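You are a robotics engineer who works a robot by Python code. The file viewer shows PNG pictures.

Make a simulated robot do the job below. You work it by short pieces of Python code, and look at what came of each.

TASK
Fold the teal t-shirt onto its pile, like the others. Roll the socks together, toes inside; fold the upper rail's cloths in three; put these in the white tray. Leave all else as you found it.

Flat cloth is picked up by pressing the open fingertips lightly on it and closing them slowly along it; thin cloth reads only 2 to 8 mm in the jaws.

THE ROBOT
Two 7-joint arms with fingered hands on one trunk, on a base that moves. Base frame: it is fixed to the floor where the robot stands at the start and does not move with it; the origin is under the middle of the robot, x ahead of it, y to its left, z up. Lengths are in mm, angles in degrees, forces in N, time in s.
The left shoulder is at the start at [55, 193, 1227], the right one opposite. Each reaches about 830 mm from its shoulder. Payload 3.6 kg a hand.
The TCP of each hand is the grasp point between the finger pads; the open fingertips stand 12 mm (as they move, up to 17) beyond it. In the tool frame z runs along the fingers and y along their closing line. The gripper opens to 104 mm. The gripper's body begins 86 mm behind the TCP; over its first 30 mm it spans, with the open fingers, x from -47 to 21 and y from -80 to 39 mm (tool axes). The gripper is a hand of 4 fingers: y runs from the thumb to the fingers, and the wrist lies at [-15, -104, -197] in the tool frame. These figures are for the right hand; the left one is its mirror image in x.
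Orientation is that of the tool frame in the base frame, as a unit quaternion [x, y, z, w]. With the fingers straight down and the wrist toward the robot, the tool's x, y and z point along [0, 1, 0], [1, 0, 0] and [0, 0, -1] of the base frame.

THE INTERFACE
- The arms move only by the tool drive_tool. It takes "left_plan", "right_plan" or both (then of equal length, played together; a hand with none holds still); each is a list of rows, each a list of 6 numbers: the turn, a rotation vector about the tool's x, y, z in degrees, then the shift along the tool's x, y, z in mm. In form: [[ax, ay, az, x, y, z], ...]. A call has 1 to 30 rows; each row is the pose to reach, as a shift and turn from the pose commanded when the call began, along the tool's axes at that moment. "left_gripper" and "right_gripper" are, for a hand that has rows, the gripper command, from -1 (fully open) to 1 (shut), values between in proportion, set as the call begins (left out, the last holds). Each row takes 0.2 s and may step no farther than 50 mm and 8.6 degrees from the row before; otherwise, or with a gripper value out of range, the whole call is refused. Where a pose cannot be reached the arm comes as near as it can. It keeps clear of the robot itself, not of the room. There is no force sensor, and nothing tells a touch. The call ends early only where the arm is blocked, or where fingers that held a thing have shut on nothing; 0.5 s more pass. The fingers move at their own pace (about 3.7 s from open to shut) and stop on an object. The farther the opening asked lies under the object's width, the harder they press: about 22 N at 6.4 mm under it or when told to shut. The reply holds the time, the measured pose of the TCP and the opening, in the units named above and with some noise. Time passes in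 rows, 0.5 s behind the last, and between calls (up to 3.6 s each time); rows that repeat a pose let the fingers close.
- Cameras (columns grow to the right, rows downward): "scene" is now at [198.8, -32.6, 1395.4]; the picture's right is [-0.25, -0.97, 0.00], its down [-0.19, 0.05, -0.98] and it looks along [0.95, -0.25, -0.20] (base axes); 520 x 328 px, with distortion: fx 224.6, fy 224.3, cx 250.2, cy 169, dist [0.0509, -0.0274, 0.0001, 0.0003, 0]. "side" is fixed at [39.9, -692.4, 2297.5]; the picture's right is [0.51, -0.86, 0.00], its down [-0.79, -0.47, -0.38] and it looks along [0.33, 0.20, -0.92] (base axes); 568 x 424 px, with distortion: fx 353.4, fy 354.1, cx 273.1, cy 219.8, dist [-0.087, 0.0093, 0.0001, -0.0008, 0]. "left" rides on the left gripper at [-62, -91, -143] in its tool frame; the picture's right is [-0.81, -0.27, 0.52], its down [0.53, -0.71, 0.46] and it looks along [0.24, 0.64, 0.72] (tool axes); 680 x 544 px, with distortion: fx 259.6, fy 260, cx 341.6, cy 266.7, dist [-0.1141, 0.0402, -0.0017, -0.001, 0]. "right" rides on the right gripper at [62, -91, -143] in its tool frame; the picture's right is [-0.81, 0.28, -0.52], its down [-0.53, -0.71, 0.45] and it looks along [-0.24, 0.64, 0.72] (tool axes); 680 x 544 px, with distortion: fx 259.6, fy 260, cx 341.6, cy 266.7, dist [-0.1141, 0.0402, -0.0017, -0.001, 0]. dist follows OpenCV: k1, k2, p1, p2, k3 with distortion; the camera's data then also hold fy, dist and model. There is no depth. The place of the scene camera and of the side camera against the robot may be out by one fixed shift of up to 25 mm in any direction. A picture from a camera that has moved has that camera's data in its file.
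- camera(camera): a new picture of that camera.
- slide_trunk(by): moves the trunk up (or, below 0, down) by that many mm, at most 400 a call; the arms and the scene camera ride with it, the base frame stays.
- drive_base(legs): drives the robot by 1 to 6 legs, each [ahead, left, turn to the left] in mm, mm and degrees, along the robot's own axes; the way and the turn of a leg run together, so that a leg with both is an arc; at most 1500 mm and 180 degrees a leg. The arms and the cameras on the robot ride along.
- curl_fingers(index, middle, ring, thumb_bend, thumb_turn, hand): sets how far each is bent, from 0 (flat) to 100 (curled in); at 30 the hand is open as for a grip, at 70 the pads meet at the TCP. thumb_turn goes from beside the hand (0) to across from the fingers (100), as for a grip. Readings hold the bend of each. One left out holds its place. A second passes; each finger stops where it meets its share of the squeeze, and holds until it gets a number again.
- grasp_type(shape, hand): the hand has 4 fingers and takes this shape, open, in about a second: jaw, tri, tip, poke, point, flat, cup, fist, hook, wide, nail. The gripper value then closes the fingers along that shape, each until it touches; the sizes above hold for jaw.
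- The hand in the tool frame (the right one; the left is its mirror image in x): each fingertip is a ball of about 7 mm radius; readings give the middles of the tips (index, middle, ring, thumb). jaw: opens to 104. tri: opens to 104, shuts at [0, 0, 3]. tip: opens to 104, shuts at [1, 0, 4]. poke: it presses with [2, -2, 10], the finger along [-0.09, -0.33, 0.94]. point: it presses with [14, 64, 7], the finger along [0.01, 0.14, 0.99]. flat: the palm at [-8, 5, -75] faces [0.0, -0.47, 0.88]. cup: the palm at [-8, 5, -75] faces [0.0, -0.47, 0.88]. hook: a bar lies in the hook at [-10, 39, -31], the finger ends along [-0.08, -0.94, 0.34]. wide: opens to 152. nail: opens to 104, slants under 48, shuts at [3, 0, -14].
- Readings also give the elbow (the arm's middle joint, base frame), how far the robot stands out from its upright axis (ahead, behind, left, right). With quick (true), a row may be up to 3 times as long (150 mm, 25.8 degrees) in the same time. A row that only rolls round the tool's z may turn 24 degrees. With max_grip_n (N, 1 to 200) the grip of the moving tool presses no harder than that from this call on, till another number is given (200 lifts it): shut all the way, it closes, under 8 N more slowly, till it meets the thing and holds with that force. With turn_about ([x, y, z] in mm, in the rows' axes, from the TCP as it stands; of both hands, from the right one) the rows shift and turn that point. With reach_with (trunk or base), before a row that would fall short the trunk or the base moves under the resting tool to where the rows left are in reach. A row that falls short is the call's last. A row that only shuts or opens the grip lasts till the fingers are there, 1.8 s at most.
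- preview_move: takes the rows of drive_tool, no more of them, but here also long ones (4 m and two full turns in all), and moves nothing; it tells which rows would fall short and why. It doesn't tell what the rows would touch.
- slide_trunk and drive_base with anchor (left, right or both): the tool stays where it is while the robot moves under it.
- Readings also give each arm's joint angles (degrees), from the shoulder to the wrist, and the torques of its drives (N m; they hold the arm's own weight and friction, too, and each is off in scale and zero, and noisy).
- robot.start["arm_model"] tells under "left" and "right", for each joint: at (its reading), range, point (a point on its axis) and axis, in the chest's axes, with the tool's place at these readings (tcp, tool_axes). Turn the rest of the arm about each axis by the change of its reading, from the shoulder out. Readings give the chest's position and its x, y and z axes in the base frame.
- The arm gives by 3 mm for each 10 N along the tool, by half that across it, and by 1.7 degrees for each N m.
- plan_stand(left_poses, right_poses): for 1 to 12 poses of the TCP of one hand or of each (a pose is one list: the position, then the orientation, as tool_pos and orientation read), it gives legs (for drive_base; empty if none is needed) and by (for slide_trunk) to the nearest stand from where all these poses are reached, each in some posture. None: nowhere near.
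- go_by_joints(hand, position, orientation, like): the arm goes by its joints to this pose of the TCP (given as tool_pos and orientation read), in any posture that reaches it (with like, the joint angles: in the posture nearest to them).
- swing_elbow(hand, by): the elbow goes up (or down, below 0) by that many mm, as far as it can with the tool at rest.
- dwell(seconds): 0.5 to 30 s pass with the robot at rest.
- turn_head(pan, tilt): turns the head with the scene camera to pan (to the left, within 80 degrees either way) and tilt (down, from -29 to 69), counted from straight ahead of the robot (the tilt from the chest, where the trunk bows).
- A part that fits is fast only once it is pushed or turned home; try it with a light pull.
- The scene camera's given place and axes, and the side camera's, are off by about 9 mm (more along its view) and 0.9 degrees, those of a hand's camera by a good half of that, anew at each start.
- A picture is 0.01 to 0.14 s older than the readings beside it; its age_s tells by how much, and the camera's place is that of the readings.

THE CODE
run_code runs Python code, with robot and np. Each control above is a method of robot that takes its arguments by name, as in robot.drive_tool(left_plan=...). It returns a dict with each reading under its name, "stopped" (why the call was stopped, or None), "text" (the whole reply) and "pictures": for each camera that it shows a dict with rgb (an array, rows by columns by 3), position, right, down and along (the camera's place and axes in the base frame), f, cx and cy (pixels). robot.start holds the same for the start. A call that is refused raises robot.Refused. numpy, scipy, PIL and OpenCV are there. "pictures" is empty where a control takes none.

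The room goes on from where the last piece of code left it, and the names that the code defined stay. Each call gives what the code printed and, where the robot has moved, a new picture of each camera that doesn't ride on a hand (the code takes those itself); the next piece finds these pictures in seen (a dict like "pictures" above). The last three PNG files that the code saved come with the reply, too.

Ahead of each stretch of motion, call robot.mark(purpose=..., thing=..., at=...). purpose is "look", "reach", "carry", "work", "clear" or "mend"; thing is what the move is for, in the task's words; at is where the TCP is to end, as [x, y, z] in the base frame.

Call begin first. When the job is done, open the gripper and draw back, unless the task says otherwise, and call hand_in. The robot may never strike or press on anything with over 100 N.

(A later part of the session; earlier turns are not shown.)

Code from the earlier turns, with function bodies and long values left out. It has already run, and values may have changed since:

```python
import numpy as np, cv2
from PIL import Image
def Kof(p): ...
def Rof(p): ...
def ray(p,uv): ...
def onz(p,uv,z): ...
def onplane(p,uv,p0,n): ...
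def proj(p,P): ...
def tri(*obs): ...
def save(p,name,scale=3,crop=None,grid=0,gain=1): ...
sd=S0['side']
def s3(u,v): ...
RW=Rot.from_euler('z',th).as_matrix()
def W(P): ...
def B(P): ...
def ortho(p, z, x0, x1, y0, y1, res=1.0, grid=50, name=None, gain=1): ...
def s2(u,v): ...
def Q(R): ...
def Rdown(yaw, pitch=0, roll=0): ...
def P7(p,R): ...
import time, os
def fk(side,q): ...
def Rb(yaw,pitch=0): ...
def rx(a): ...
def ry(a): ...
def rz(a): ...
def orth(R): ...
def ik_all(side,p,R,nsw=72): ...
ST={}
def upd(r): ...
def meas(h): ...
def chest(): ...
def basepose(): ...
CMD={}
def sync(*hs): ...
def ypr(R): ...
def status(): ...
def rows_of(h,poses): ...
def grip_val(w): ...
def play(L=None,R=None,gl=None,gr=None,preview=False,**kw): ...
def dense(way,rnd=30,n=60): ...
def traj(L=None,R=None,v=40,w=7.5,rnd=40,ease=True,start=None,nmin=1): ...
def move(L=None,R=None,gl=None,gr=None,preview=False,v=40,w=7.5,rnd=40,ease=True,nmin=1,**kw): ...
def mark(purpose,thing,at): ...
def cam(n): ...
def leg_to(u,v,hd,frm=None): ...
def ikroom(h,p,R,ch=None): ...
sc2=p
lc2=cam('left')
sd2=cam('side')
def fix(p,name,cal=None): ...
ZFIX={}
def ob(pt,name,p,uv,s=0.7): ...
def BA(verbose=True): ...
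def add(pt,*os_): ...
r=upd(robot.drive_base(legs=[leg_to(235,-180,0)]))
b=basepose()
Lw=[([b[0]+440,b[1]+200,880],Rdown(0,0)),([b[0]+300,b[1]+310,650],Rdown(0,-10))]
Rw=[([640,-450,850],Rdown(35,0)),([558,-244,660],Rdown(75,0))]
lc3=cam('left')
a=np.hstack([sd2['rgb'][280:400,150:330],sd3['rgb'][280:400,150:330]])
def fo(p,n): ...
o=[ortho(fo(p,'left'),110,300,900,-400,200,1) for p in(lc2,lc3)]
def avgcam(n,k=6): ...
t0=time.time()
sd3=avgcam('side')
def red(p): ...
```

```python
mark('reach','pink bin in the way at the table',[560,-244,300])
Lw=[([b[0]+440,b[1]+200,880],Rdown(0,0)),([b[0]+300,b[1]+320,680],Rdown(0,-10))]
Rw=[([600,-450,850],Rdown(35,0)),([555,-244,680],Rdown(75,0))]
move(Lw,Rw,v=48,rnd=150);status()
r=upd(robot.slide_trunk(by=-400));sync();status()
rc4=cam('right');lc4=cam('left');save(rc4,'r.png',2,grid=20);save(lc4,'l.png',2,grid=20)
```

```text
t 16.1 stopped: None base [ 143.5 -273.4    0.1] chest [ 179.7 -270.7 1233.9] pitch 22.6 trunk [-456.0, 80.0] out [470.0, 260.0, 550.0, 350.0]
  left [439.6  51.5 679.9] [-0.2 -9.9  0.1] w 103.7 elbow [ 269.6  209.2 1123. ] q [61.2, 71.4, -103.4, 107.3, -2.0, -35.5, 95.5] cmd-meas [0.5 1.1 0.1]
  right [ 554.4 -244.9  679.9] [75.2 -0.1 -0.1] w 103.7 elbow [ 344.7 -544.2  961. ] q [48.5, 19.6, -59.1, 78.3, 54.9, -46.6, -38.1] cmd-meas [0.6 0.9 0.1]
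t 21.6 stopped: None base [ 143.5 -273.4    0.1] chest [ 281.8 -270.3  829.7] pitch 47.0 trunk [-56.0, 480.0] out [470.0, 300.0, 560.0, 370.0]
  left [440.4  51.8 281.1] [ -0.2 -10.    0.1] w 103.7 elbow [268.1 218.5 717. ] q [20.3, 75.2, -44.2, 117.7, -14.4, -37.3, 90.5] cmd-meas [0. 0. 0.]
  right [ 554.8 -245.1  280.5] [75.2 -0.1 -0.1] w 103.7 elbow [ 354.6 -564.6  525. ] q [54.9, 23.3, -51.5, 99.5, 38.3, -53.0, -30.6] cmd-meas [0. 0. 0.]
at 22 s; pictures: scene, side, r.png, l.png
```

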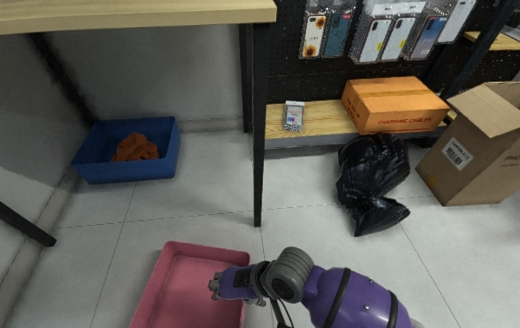

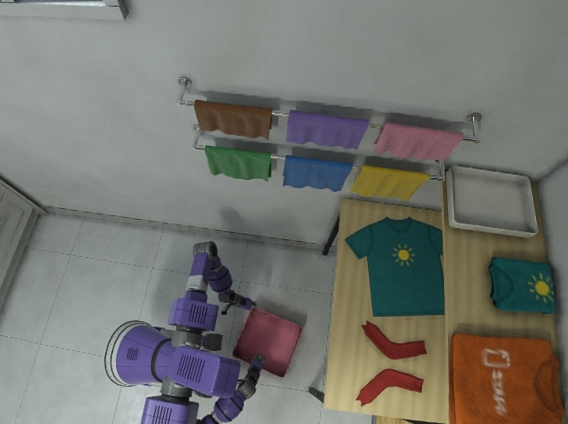

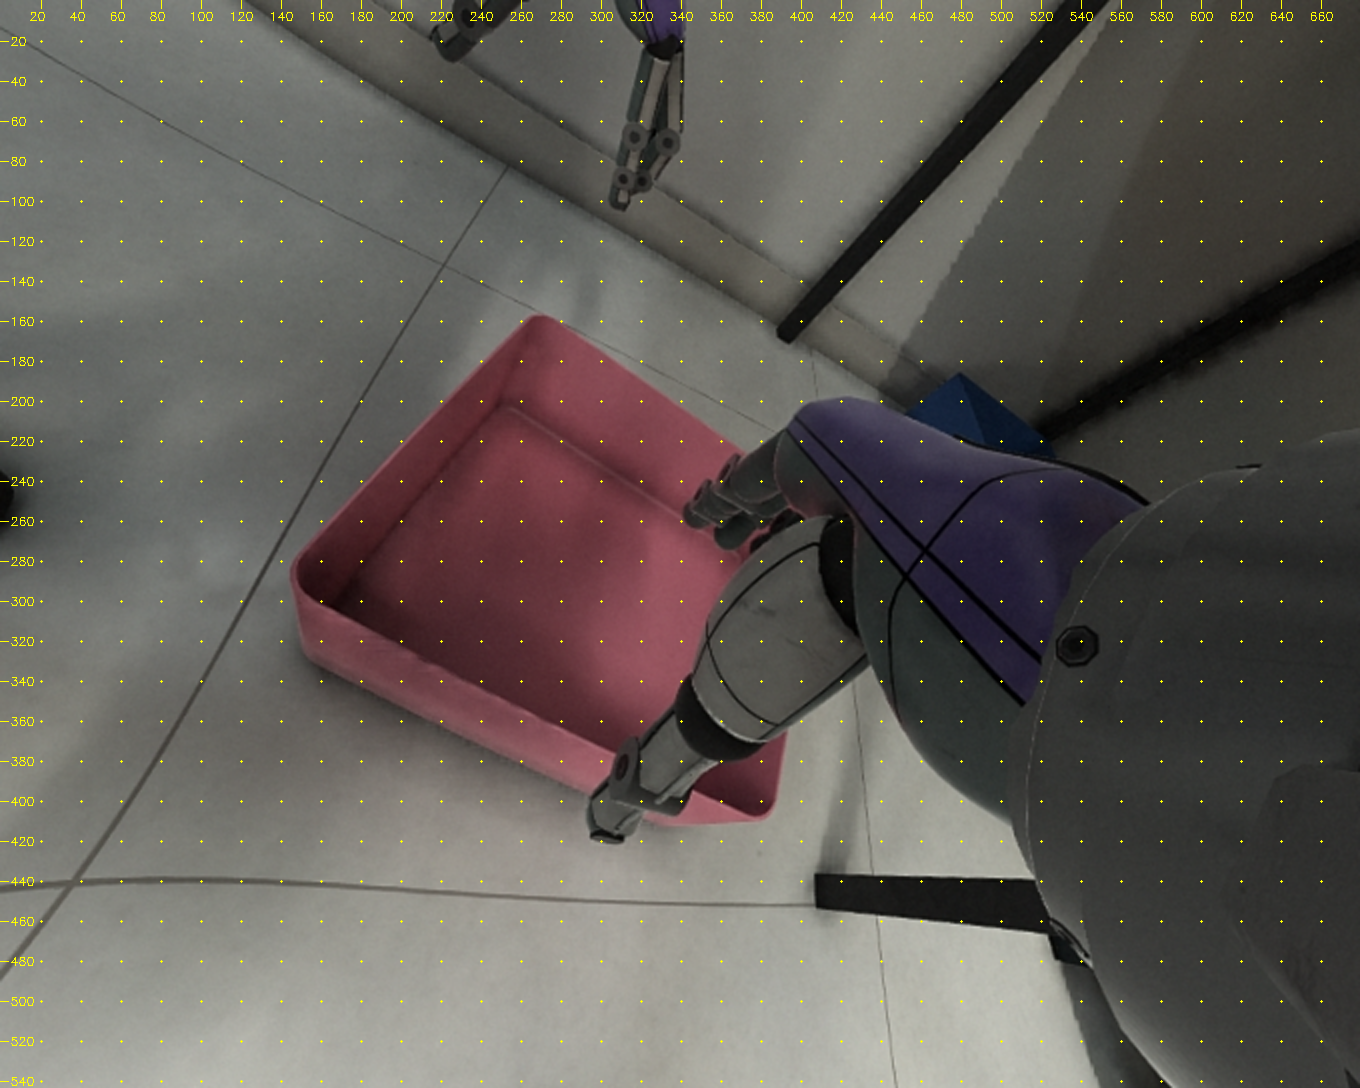

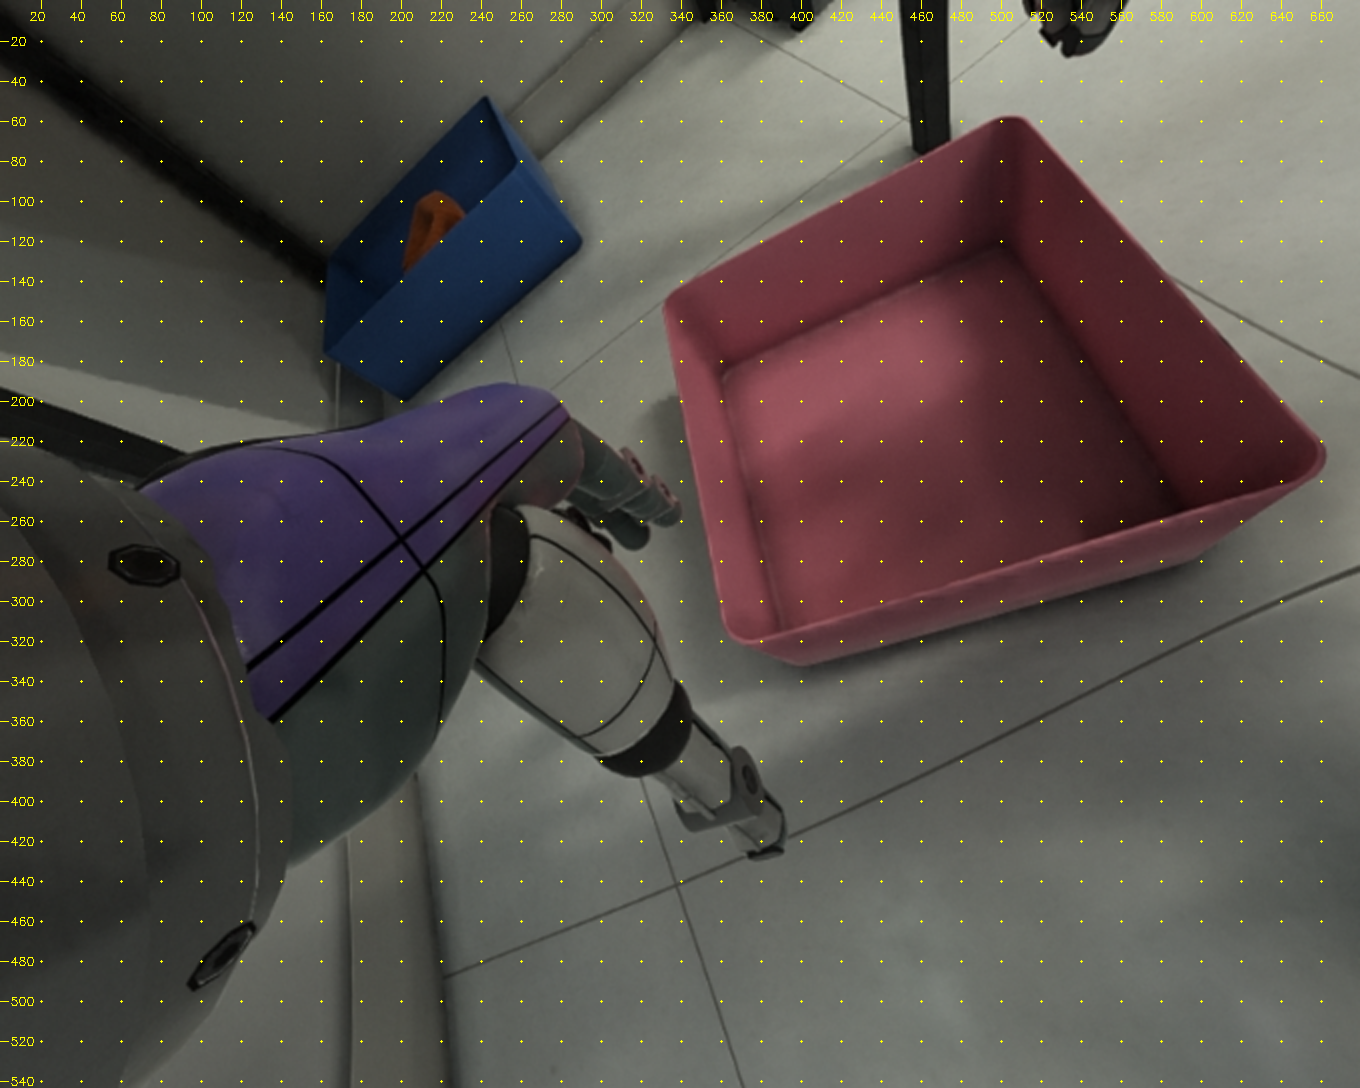

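```python
L4=('left',lc4);R4=('right',rc4)
add('b2NL',(*L4,s2(733,636)),(*R4,s2(540,315)))
add('b2NR',(*L4,s2(1324,460)),(*R4,s2(293,575)))
add('b2FR',(*L4,s2(1018,118)),(*R4,s2(770,816)))
add('tE',(*L4,s2(679,883)),(*R4,s2(444,266)))
add('tA',(*R4,s2(74,881)))
add('tB',(*L4,s2(906,120)),(*R4,s2(880,905)));ZFIX['tB']=0
X=BA()
for k in X:
    if k[0] in 'bt': print(k,X[k])
print(W(onz(fix(lc4,'left'),s2(666,302),X['b2NL'][2])))
for v in(-244,-400,-500,-600,-700):
    sol,d=ikroom('right',[558,v,90],Rdown(75,0));print(v,d,len(sol))
```

```text
scene [-0.94, -0.41, 0.73, -5.47, 0.15, -15.78]
side [0.31, -0.32, -0.02, 8.09, 6.31, 13.38]
left [0.16, -0.27, -0.2, -3.14, 2.17, 2.75]
right [-0.29, -0.01, 0.48, 4.11, -2.7, -1.74]
table z 796.1937760072849 rms 0.731574112991217
  outlier pinkTR side [463.  133.3] [0.2 1.7]
b2FR [ 714.6 -284.4  130.4]
b2NL [483.6  83.4 128. ]
b2NR [ 410.  -205.1  134.3]
binFL [789.9   5.  116.8]
binFR [ 713.6 -283.1  135.6]
binNL [480.4  89.8  94.6]
binNR [ 406.7 -202.7   88.6]
tA [ 362.7 -342.8    0.1]
tB [ 965.9 -345.    -0.2]
tC [ 970.2 -938.3    0. ]
tE [363.4 255.9  -0.3]
tF [964.8 258.   -0.1]
tabFR [1556.2 -352.6  796.3]
tabNL [868.4 539.3 795.9]
tabNR [ 867.1 -353.2  795.9]
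toeR [1009.6 -326.4  799.8]
[789.9   8.  128. ]
-244 594.8108224401806 84
-400 585.2527741297243 104
-500 600.7417200428011 106
-600 631.8705712196354 0
-700 676.4837199422269 0
at 22 s; pictures: none, as the robot has not moved
```

```python
print('bag',W(onz(fix(sc2,'scene'),[s3(950,732),s3(1058,686)],20)),'chair',W(onz(fix(sc2,'scene'),s3(1390,795),0)))
BING=np.array([560,-242,108.])
mark('reach','pink bin in the way at the table',BING)
move(R=[(BING+[0,0,60],Rdown(75,0)),(BING,Rdown(75,0))],gr=grip_val(50),v=35)
r=play(R=[CMD['right']],gr=1,max_grip_n=25);status();print(r['right_fingertips'])
save(cam('right'),'r.png',2)
```

```text
bag [[ 794.3 -720.8   20. ]
 [ 870.8 -967.7   20. ]] chair [  615.7 -1498.1     0. ]
t 26.8 stopped: None base [ 143.5 -273.4    0.1] chest [ 281.7 -270.3  829.7] pitch 47.0 trunk [-56.0, 480.0] out [470.0, 300.0, 560.0, 280.0]
  left [440.3  51.8 280.6] [ -0.2 -10.    0.1] w 103.7 elbow [268.1 218.5 716. ] q [20.4, 75.1, -44.2, 117.6, -14.4, -37.3, 90.4] cmd-meas [ 0.1 -0.   0.5]
  right [ 561.  -240.3  108. ] [74.8  0.3 -0. ] w 0.0 elbow [ 393.3 -466.9  517. ] q [62.2, 5.3, -56.7, 42.0, 74.0, -25.0, -78.0] cmd-meas [-1.  -1.7  0. ]
[[6.9, 1.3, 2.7], [-11.0, 1.6, 4.1], [-28.2, 0.8, 0.4], [-0.6, -11.4, 1.9]]
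at 27 s; pictures: scene, side, r.png
```

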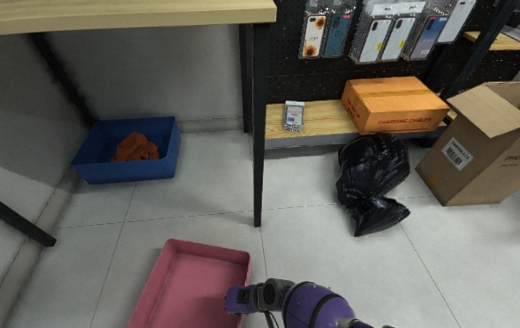

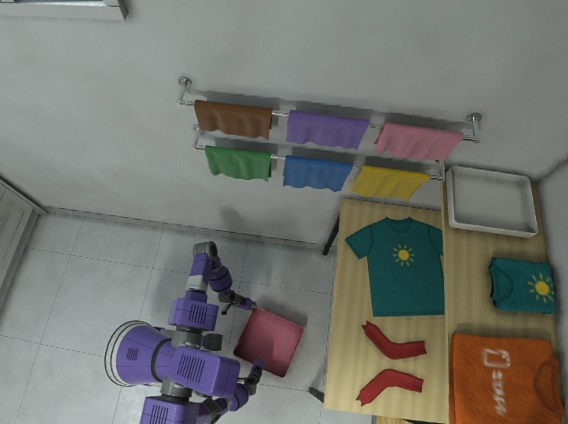

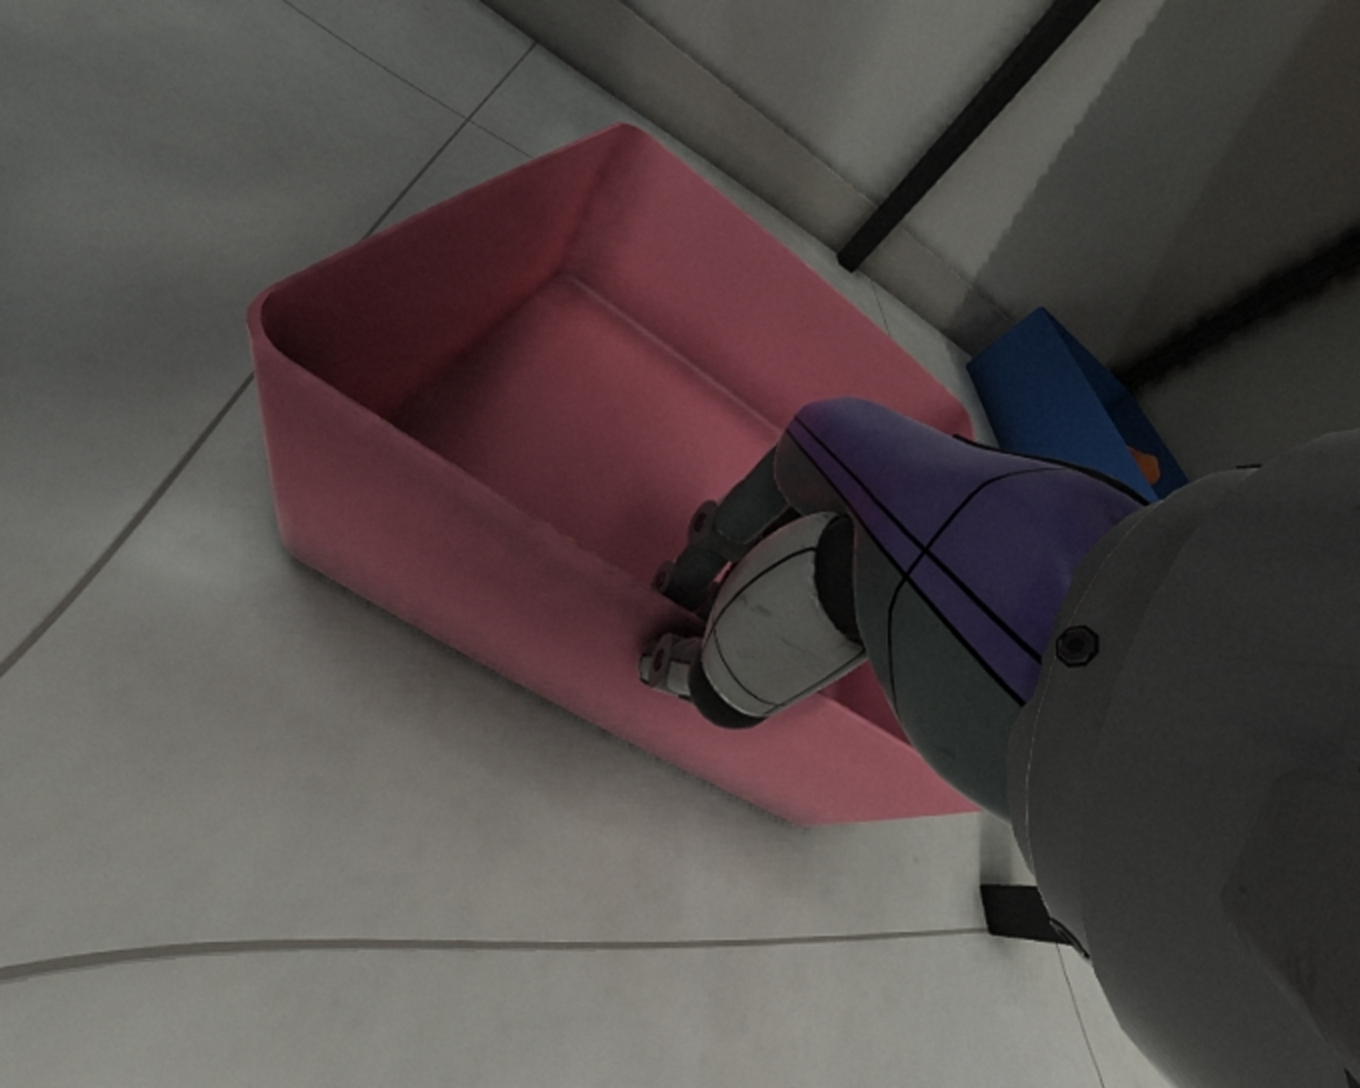

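```python
mark('carry','pink bin, set aside for the time',[535,-810,114])
move(R=[(BING+[10,-30,8],Rdown(75,0)),([572,-490,116],Rdown(75,0))],v=30);status()
save(cam('right'),'r.png',2)
```

```text
t 29.3 stopped: None base [ 143.5 -273.4    0.1] chest [ 281.9 -270.3  829.6] pitch 47.0 trunk [-56.0, 480.0] out [480.0, 300.0, 560.0, 410.0]
  left [440.4  51.8 280.5] [ -0.2 -10.    0.1] w 103.7 elbow [268.1 218.5 716. ] q [20.4, 75.1, -44.2, 117.6, -14.4, -37.3, 90.4] cmd-meas [0.  0.  0.6]
  right [ 571.6 -488.9  114.9] [74.7  0.   0.2] w 0.0 elbow [ 379.3 -585.8  539. ] q [59.2, 26.6, -40.2, 41.2, 99.5, -43.9, -112.7] cmd-meas [ 0.4 -1.1  1.1]
at 29 s; pictures: scene, side, r.png
```

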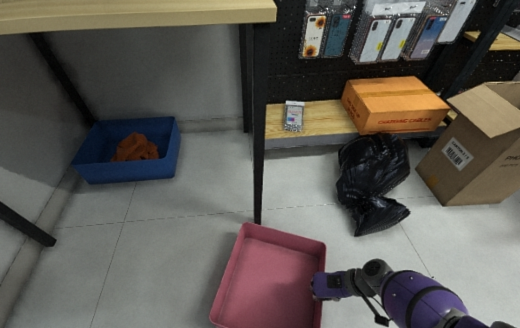

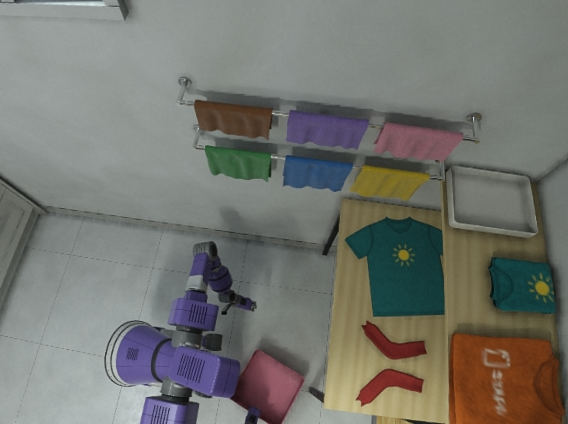

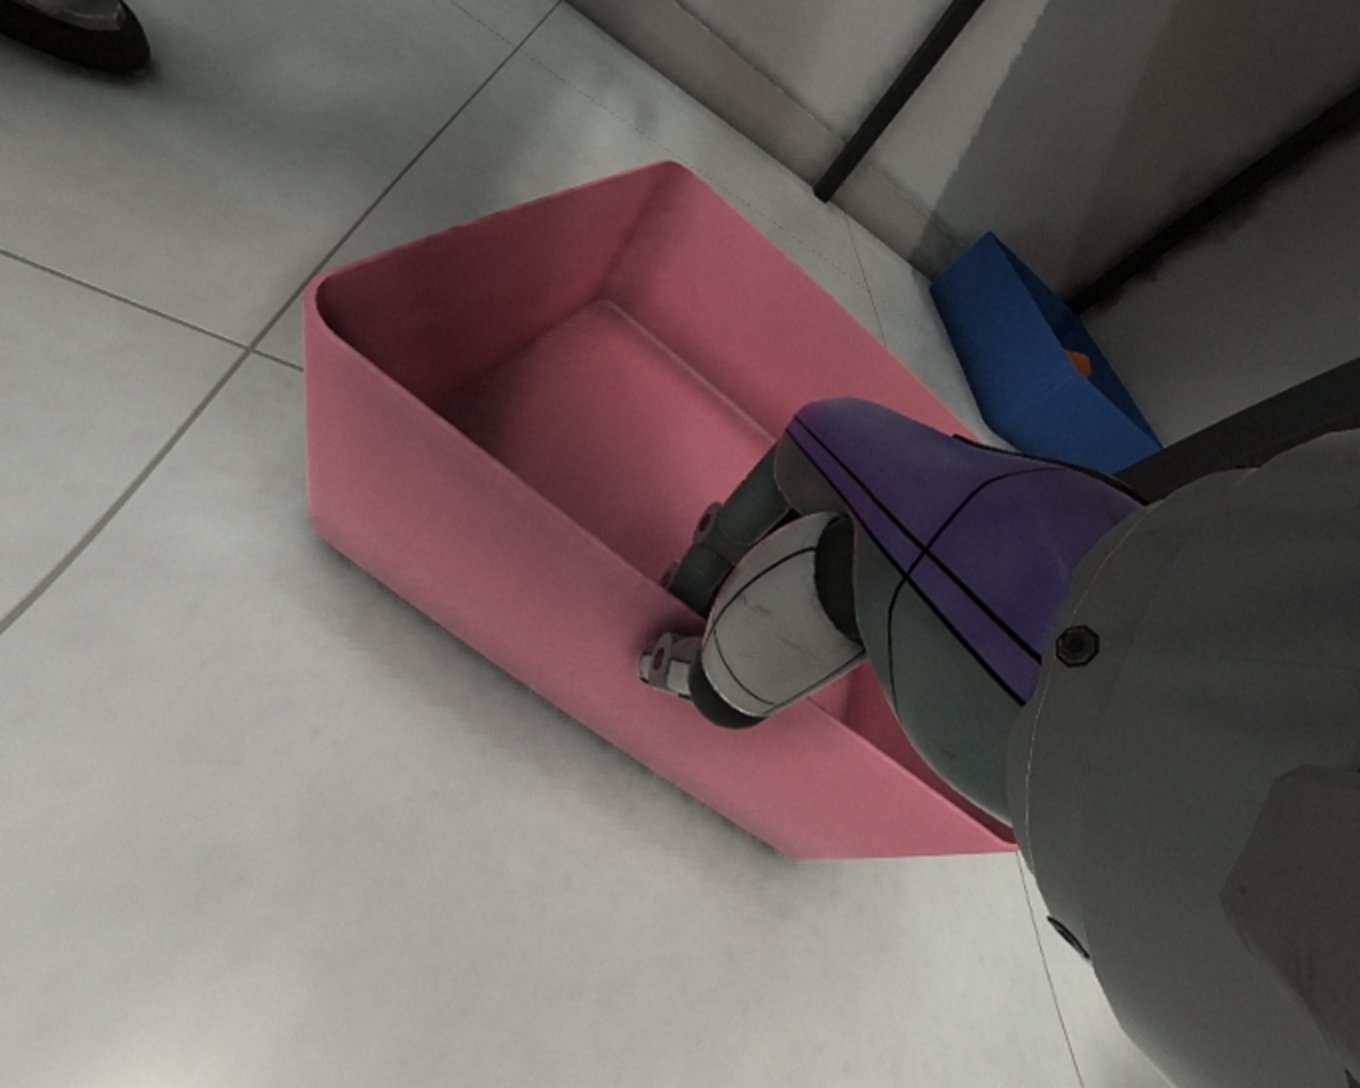

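```python
r=upd(robot.drive_base(legs=[[-50,-320,0]]));sync();status()
rc5=cam('right');lc5=cam('left');save(rc5,'r.png',1);save(lc5,'l.png',2)
ortho(fix(lc5,'left'),131,200,1000,-1100,-300,1,name='o1.png');
```

```text
t 32.7 stopped: None base [  91.3 -592.3    0.2] chest [ 233.8 -592.2  829.6] pitch 47.0 trunk [-56.0, 480.0] out [480.0, 300.0, 560.0, 420.0]
  left [ 392.2 -270.2  280.5] [ -0.2 -10.    0.1] w 103.7 elbow [ 219.9 -103.9  716. ] q [20.4, 75.1, -44.2, 117.6, -14.4, -37.3, 90.4] cmd-meas [0. 0. 0.]
  right [ 523.3 -811.1  115.2] [74.8  0.   0.2] w 0.0 elbow [ 330.3 -907.8  539. ] q [59.1, 26.8, -40.2, 41.5, 99.3, -43.8, -112.4] cmd-meas [0. 0. 0.]
at 33 s; pictures: scene, side, r.png, l.png, o1.png
```

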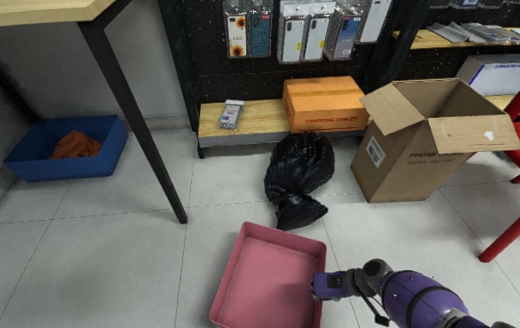

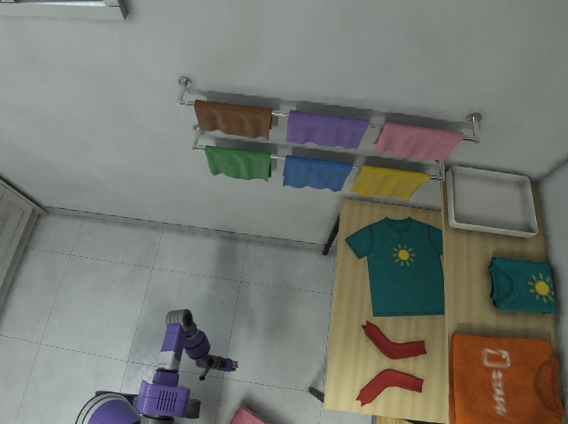

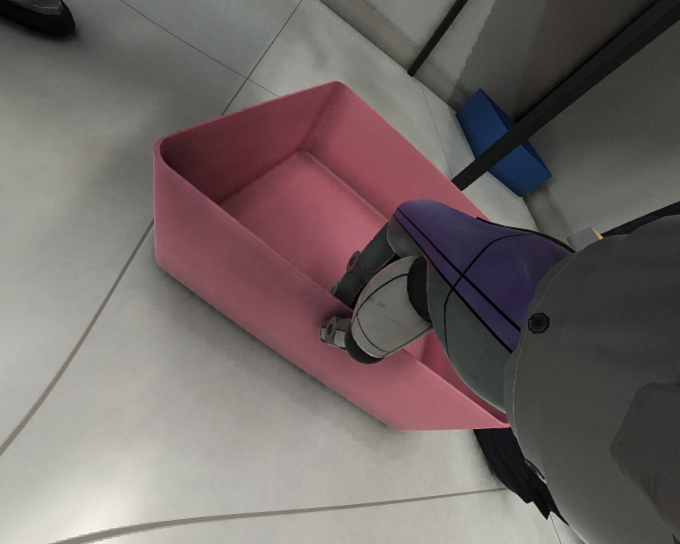

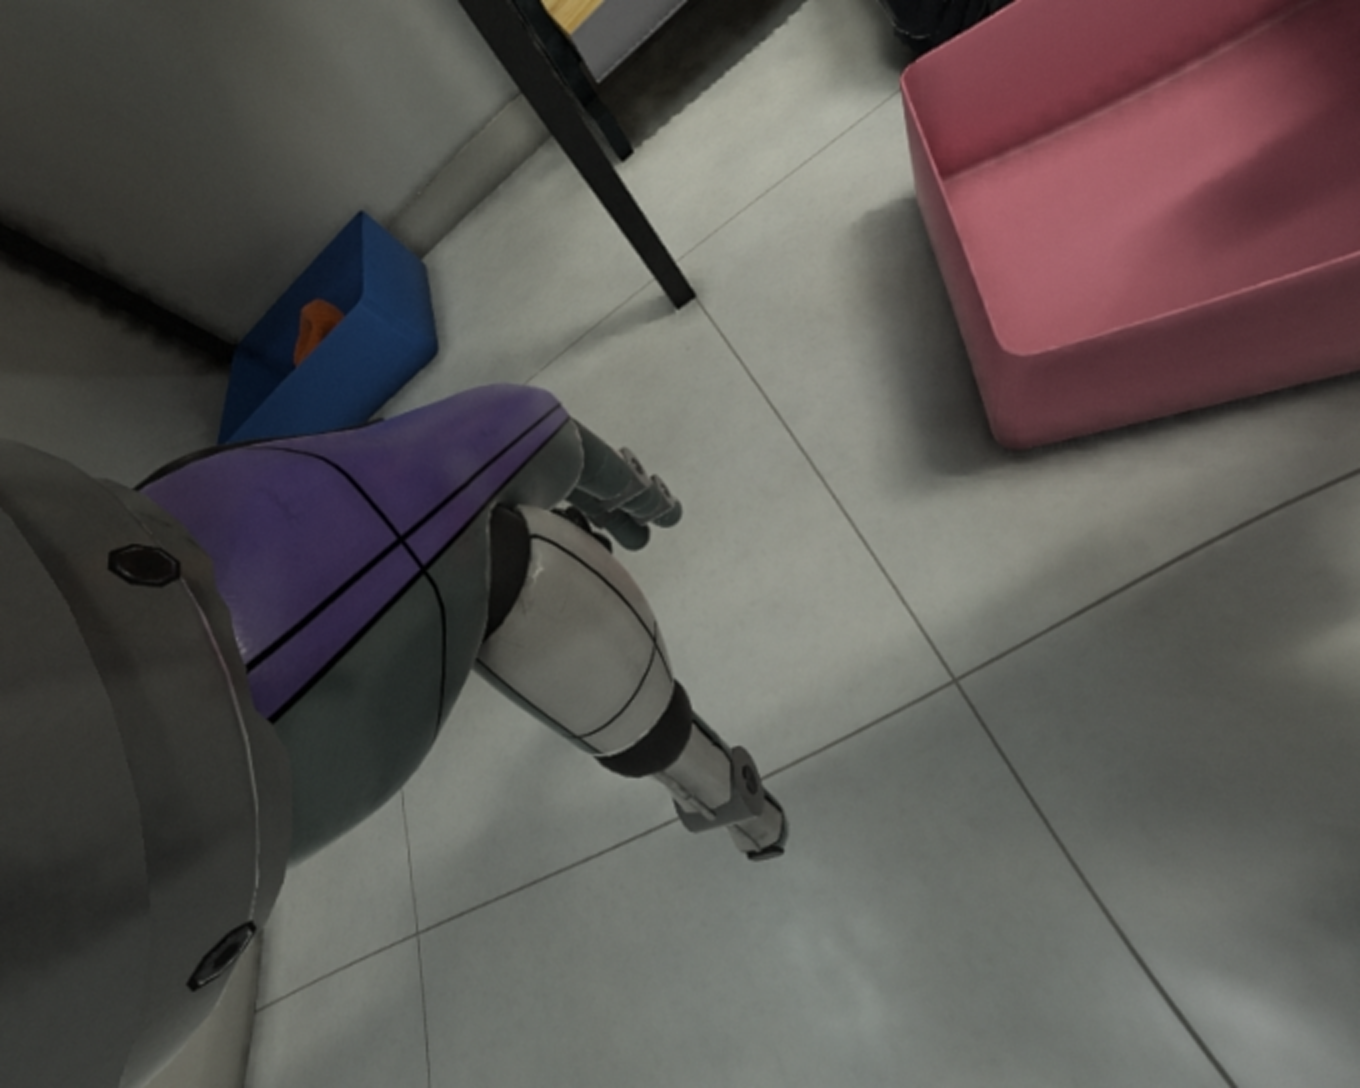

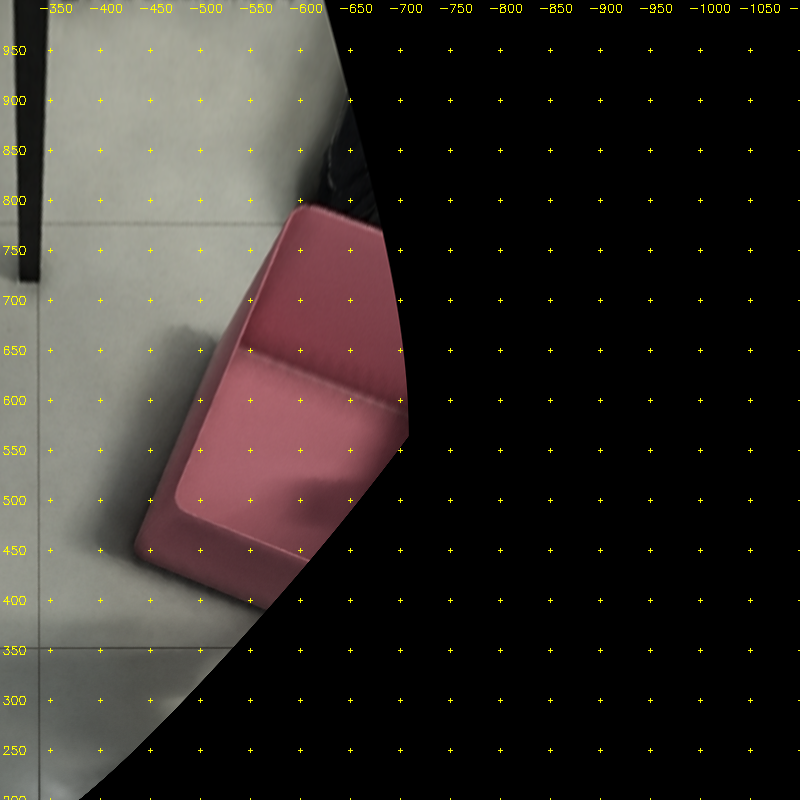

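```python
BIN_REL=(CMD['right'][0].copy(),basepose().copy())
mark('clear','pink bin, set aside for the time',[523,-811,200])
p=CMD['right'][0]
play(R=[(p+[0,0,-3],CMD['right'][1]),(p+[0,0,-6],CMD['right'][1]),(p+[0,0,-7],CMD['right'][1]),(p+[0,0,-7],CMD['right'][1]),(p+[0,0,-7],CMD['right'][1]),(p+[0,0,-7],CMD['right'][1]),(p+[0,0,15],CMD['right'][1]),(p+[0,0,55],CMD['right'][1]),(p+[0,0,90],CMD['right'][1])],gr=grip_val(50))
status()
r=upd(robot.slide_trunk(by=400));sync();status()
b=basepose()
for h,s in(('left',1),('right',-1)):
    sol,d=ikroom(h,[b[0]+430,b[1]+s*190,920],Rdown(0,0));print(d);print(sol[:12])
```

```text
t 35.0 stopped: None base [  91.3 -592.4    0.2] chest [ 233.7 -592.4  829.6] pitch 47.0 trunk [-56.0, 480.0] out [480.0, 300.0, 560.0, 470.0]
  left [ 392.1 -270.2  280.4] [ -0.2 -10.    0.1] w 103.7 elbow [ 219.  -103.5  716. ] q [20.4, 75.1, -44.2, 117.6, -14.4, -37.2, 90.5] cmd-meas [0.1 0.1 0.1]
  right [ 522.5 -811.2  205.9] [74.7 -0.2  0. ] w 49.0 elbow [ 292.2 -988.3  580. ] q [52.3, 44.1, -43.2, 77.5, 88.5, -41.1, -82.4] cmd-meas [ 0.8  0.1 -0.7]
t 40.4 stopped: None base [  91.3 -592.5    0.2] chest [ 131.  -592.9 1234.8] pitch 22.5 trunk [-456.0, 80.0] out [480.0, 260.0, 540.0, 410.0]
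  left [ 391.1 -271.   679.9] [ -0.1 -10.    0.1] w 103.7 elbow [ 122.5 -134.7 1062. ] q [5.1, 61.0, -31.7, 107.1, 15.4, -38.7, 52.8] cmd-meas [0. 0. 0.]
  right [ 522.4 -810.9  604.3] [74.8  0.1  0.1] w 49.0 elbow [ 270.  -904.2  963. ] q [41.6, 24.9, -26.5, 47.8, 78.6, -57.3, -96.6] cmd-meas [0. 0. 0.]
289.9726732922363
[[  30.6  -20.4   14.   133.8  -10.4 -100.3  -24.4  219.1 -502.   939.3    2.6]
 [  29.6  -16.1   11.3  133.8   -7.9 -101.   -19.6  215.  -480.7  931.6    6.9]
 [  28.8  -11.7    8.8  133.8   -5.4 -101.6  -14.8  211.5 -458.8  925.8   10.2]
 [  28.2   -7.3    6.4  133.8   -2.8 -101.9  -10.   208.8 -436.3  921.7   10.2]
 [  27.8   -2.9    4.1  133.8   -0.2 -102.    -5.2  206.8 -413.5  919.5   10.2]
 [  27.6    1.6    1.8  133.8    2.4 -101.9   -0.3  205.6 -390.6  919.2   10.2]
 [  27.5    6.    -0.5  133.8    5.  -101.6    4.5  205.1 -367.7  920.6   10.2]
 [  27.7   10.4   -2.9  133.8    7.6 -101.1    9.3  205.4 -344.9  924.    10.2]
 [  28.    14.9   -5.2  133.8   10.1 -100.4   14.   206.5 -322.6  929.1   10.2]
 [  28.5   19.3   -7.7  133.8   12.5  -99.5   18.8  208.3 -300.7  936.    10.2]
 [  29.3   23.6  -10.3  133.8   14.8  -98.3   23.4  210.9 -279.6  944.7   10.2]
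 [  30.3   28.   -13.   133.8   17.1  -97.    28.   214.2 -259.3  955.    10.2]]
288.818481003205
[[  136.9    51.6  -145.1   134.     30.1   -56.6   106.5   349.  -1019.   1290.9     1.9]
 [  132.3    55.2  -139.2   134.     31.1   -59.    101.7   340.9 -1029.9  1272.3     7.8]
 [  126.7    58.3  -132.1   134.     31.8   -61.5    97.    332.5 -1038.9  1252.9    10. ]
 [  119.7    61.1  -123.8   134.     32.3   -64.     92.5   323.9 -1046.1  1232.8    10. ]
 [  111.4    63.2  -114.2   134.     32.5   -66.6    88.1   315.2 -1051.4  1212.2    10. ]
 [  101.8    64.7  -103.2   134.     32.6   -69.1    83.8   306.4 -1054.6  1191.2    10. ]
 [   91.4    65.2   -91.5   134.     32.4   -71.7    79.5   297.6 -1055.9  1170.     10. ]
 [   80.9    64.9   -79.7   134.     32.    -74.2    75.3   288.8 -1055.2  1148.7    10. ]
 [   71.1    63.7   -68.5   134.     31.5   -76.7    71.2   280.2 -1052.5  1127.5    10. ]
 [   62.4    61.7   -58.5   134.     30.8   -79.2    67.    271.8 -1047.8  1106.6    10. ]
 [   55.1    59.1   -49.9   134.     29.9   -81.5    62.9   263.7 -1041.2  1086.2    10. ]
 [   49.1    56.    -42.5   134.     28.8   -83.9    58.7   255.9 -1032.6  1066.3    10. ]]
at 40 s; pictures: scene, side
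```

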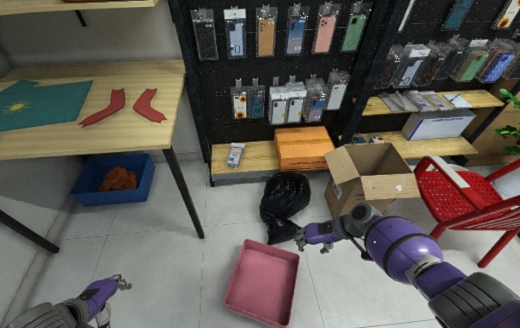

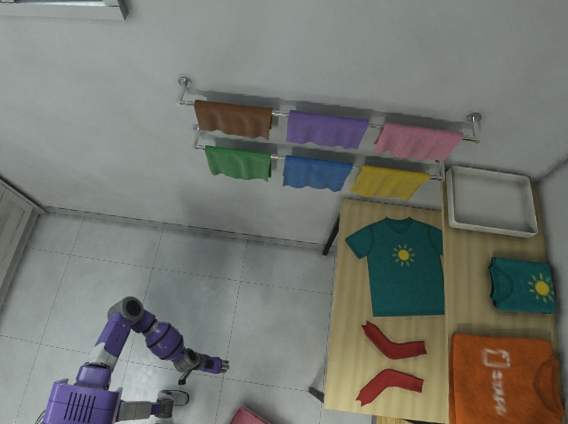

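```python
def gj(h,p,R,like=None):
    a=dict(hand=h,position=B(p).tolist(),orientation=Q(RW@R))
    if like is not None: a['like']=[float(x) for x in like]
    r=upd(robot.go_by_joints(**a));sync(h);return r
mark('reach','teal t-shirt',[1000,230,900])
gj('left',[b[0]+440,b[1]+200,900],Rdown(0,0),[27,4,0,130,4,-98,2])
move(R=[([b[0]+440,b[1]-220,900],Rdown(0,0))],v=48,w=8.4);status()
r=upd(robot.drive_base(legs=[leg_to(330,-80,0),leg_to(560,30,0,[330,-80,0])]));sync();status()
r=upd(robot.turn_head(pan=10,tilt=38))
sc6=avgcam('scene');lc6=avgcam('left');rc6=avgcam('right');sd6=avgcam('side');ST6=dict(ST)
save(sc6,'scene.png',3,grid=20);save(lc6,'l.png',2,grid=20);save(rc6,'r.png',2,grid=20)
```

```text
t 45.0 stopped: None base [  91.3 -592.5    0.2] chest [ 131.1 -592.7 1235.1] pitch 22.4 trunk [-456.0, 80.0] out [510.0, 260.0, 320.0, 410.0]
  left [ 531.8 -392.5  900.3] [ 0.3 -0.1  0.1] w 103.7 elbow [ 199.5 -331.7  926. ] q [26.5, 12.8, -2.7, 129.8, 9.2, -95.8, 10.3] cmd-meas [-0.3 -0.1 -0.1]
  right [ 532.6 -812.3  901.5] [-0.3 -0.1  0.2] w 49.0 elbow [ 200.2 -933.6  956. ] q [26.7, 29.0, -7.4, 129.5, 19.5, -91.0, 23.8] cmd-meas [-1.3 -0.3 -1.5]
t 51.8 stopped: None base [559.   21.1  -0.5] chest [ 599.6   22.2 1235. ] pitch 22.5 trunk [-456.0, 80.0] out [520.0, 260.0, 320.0, 410.0]
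  left [1003.   217.7  900.3] [-0.4 -0.1  0. ] w 103.7 elbow [670.8 282.  926. ] q [26.6, 12.9, -2.7, 129.7, 9.3, -95.8, 10.2] cmd-meas [0. 0. 0.]
  right [ 997.9 -202.3  901. ] [-0.7 -0.2  0.2] w 49.0 elbow [ 663.8 -320.   956. ] q [26.7, 29.1, -7.4, 129.5, 19.7, -90.9, 23.6] cmd-meas [0. 0. 0.]
at 53 s; pictures: scene, side, scene.png, l.png, r.png
```

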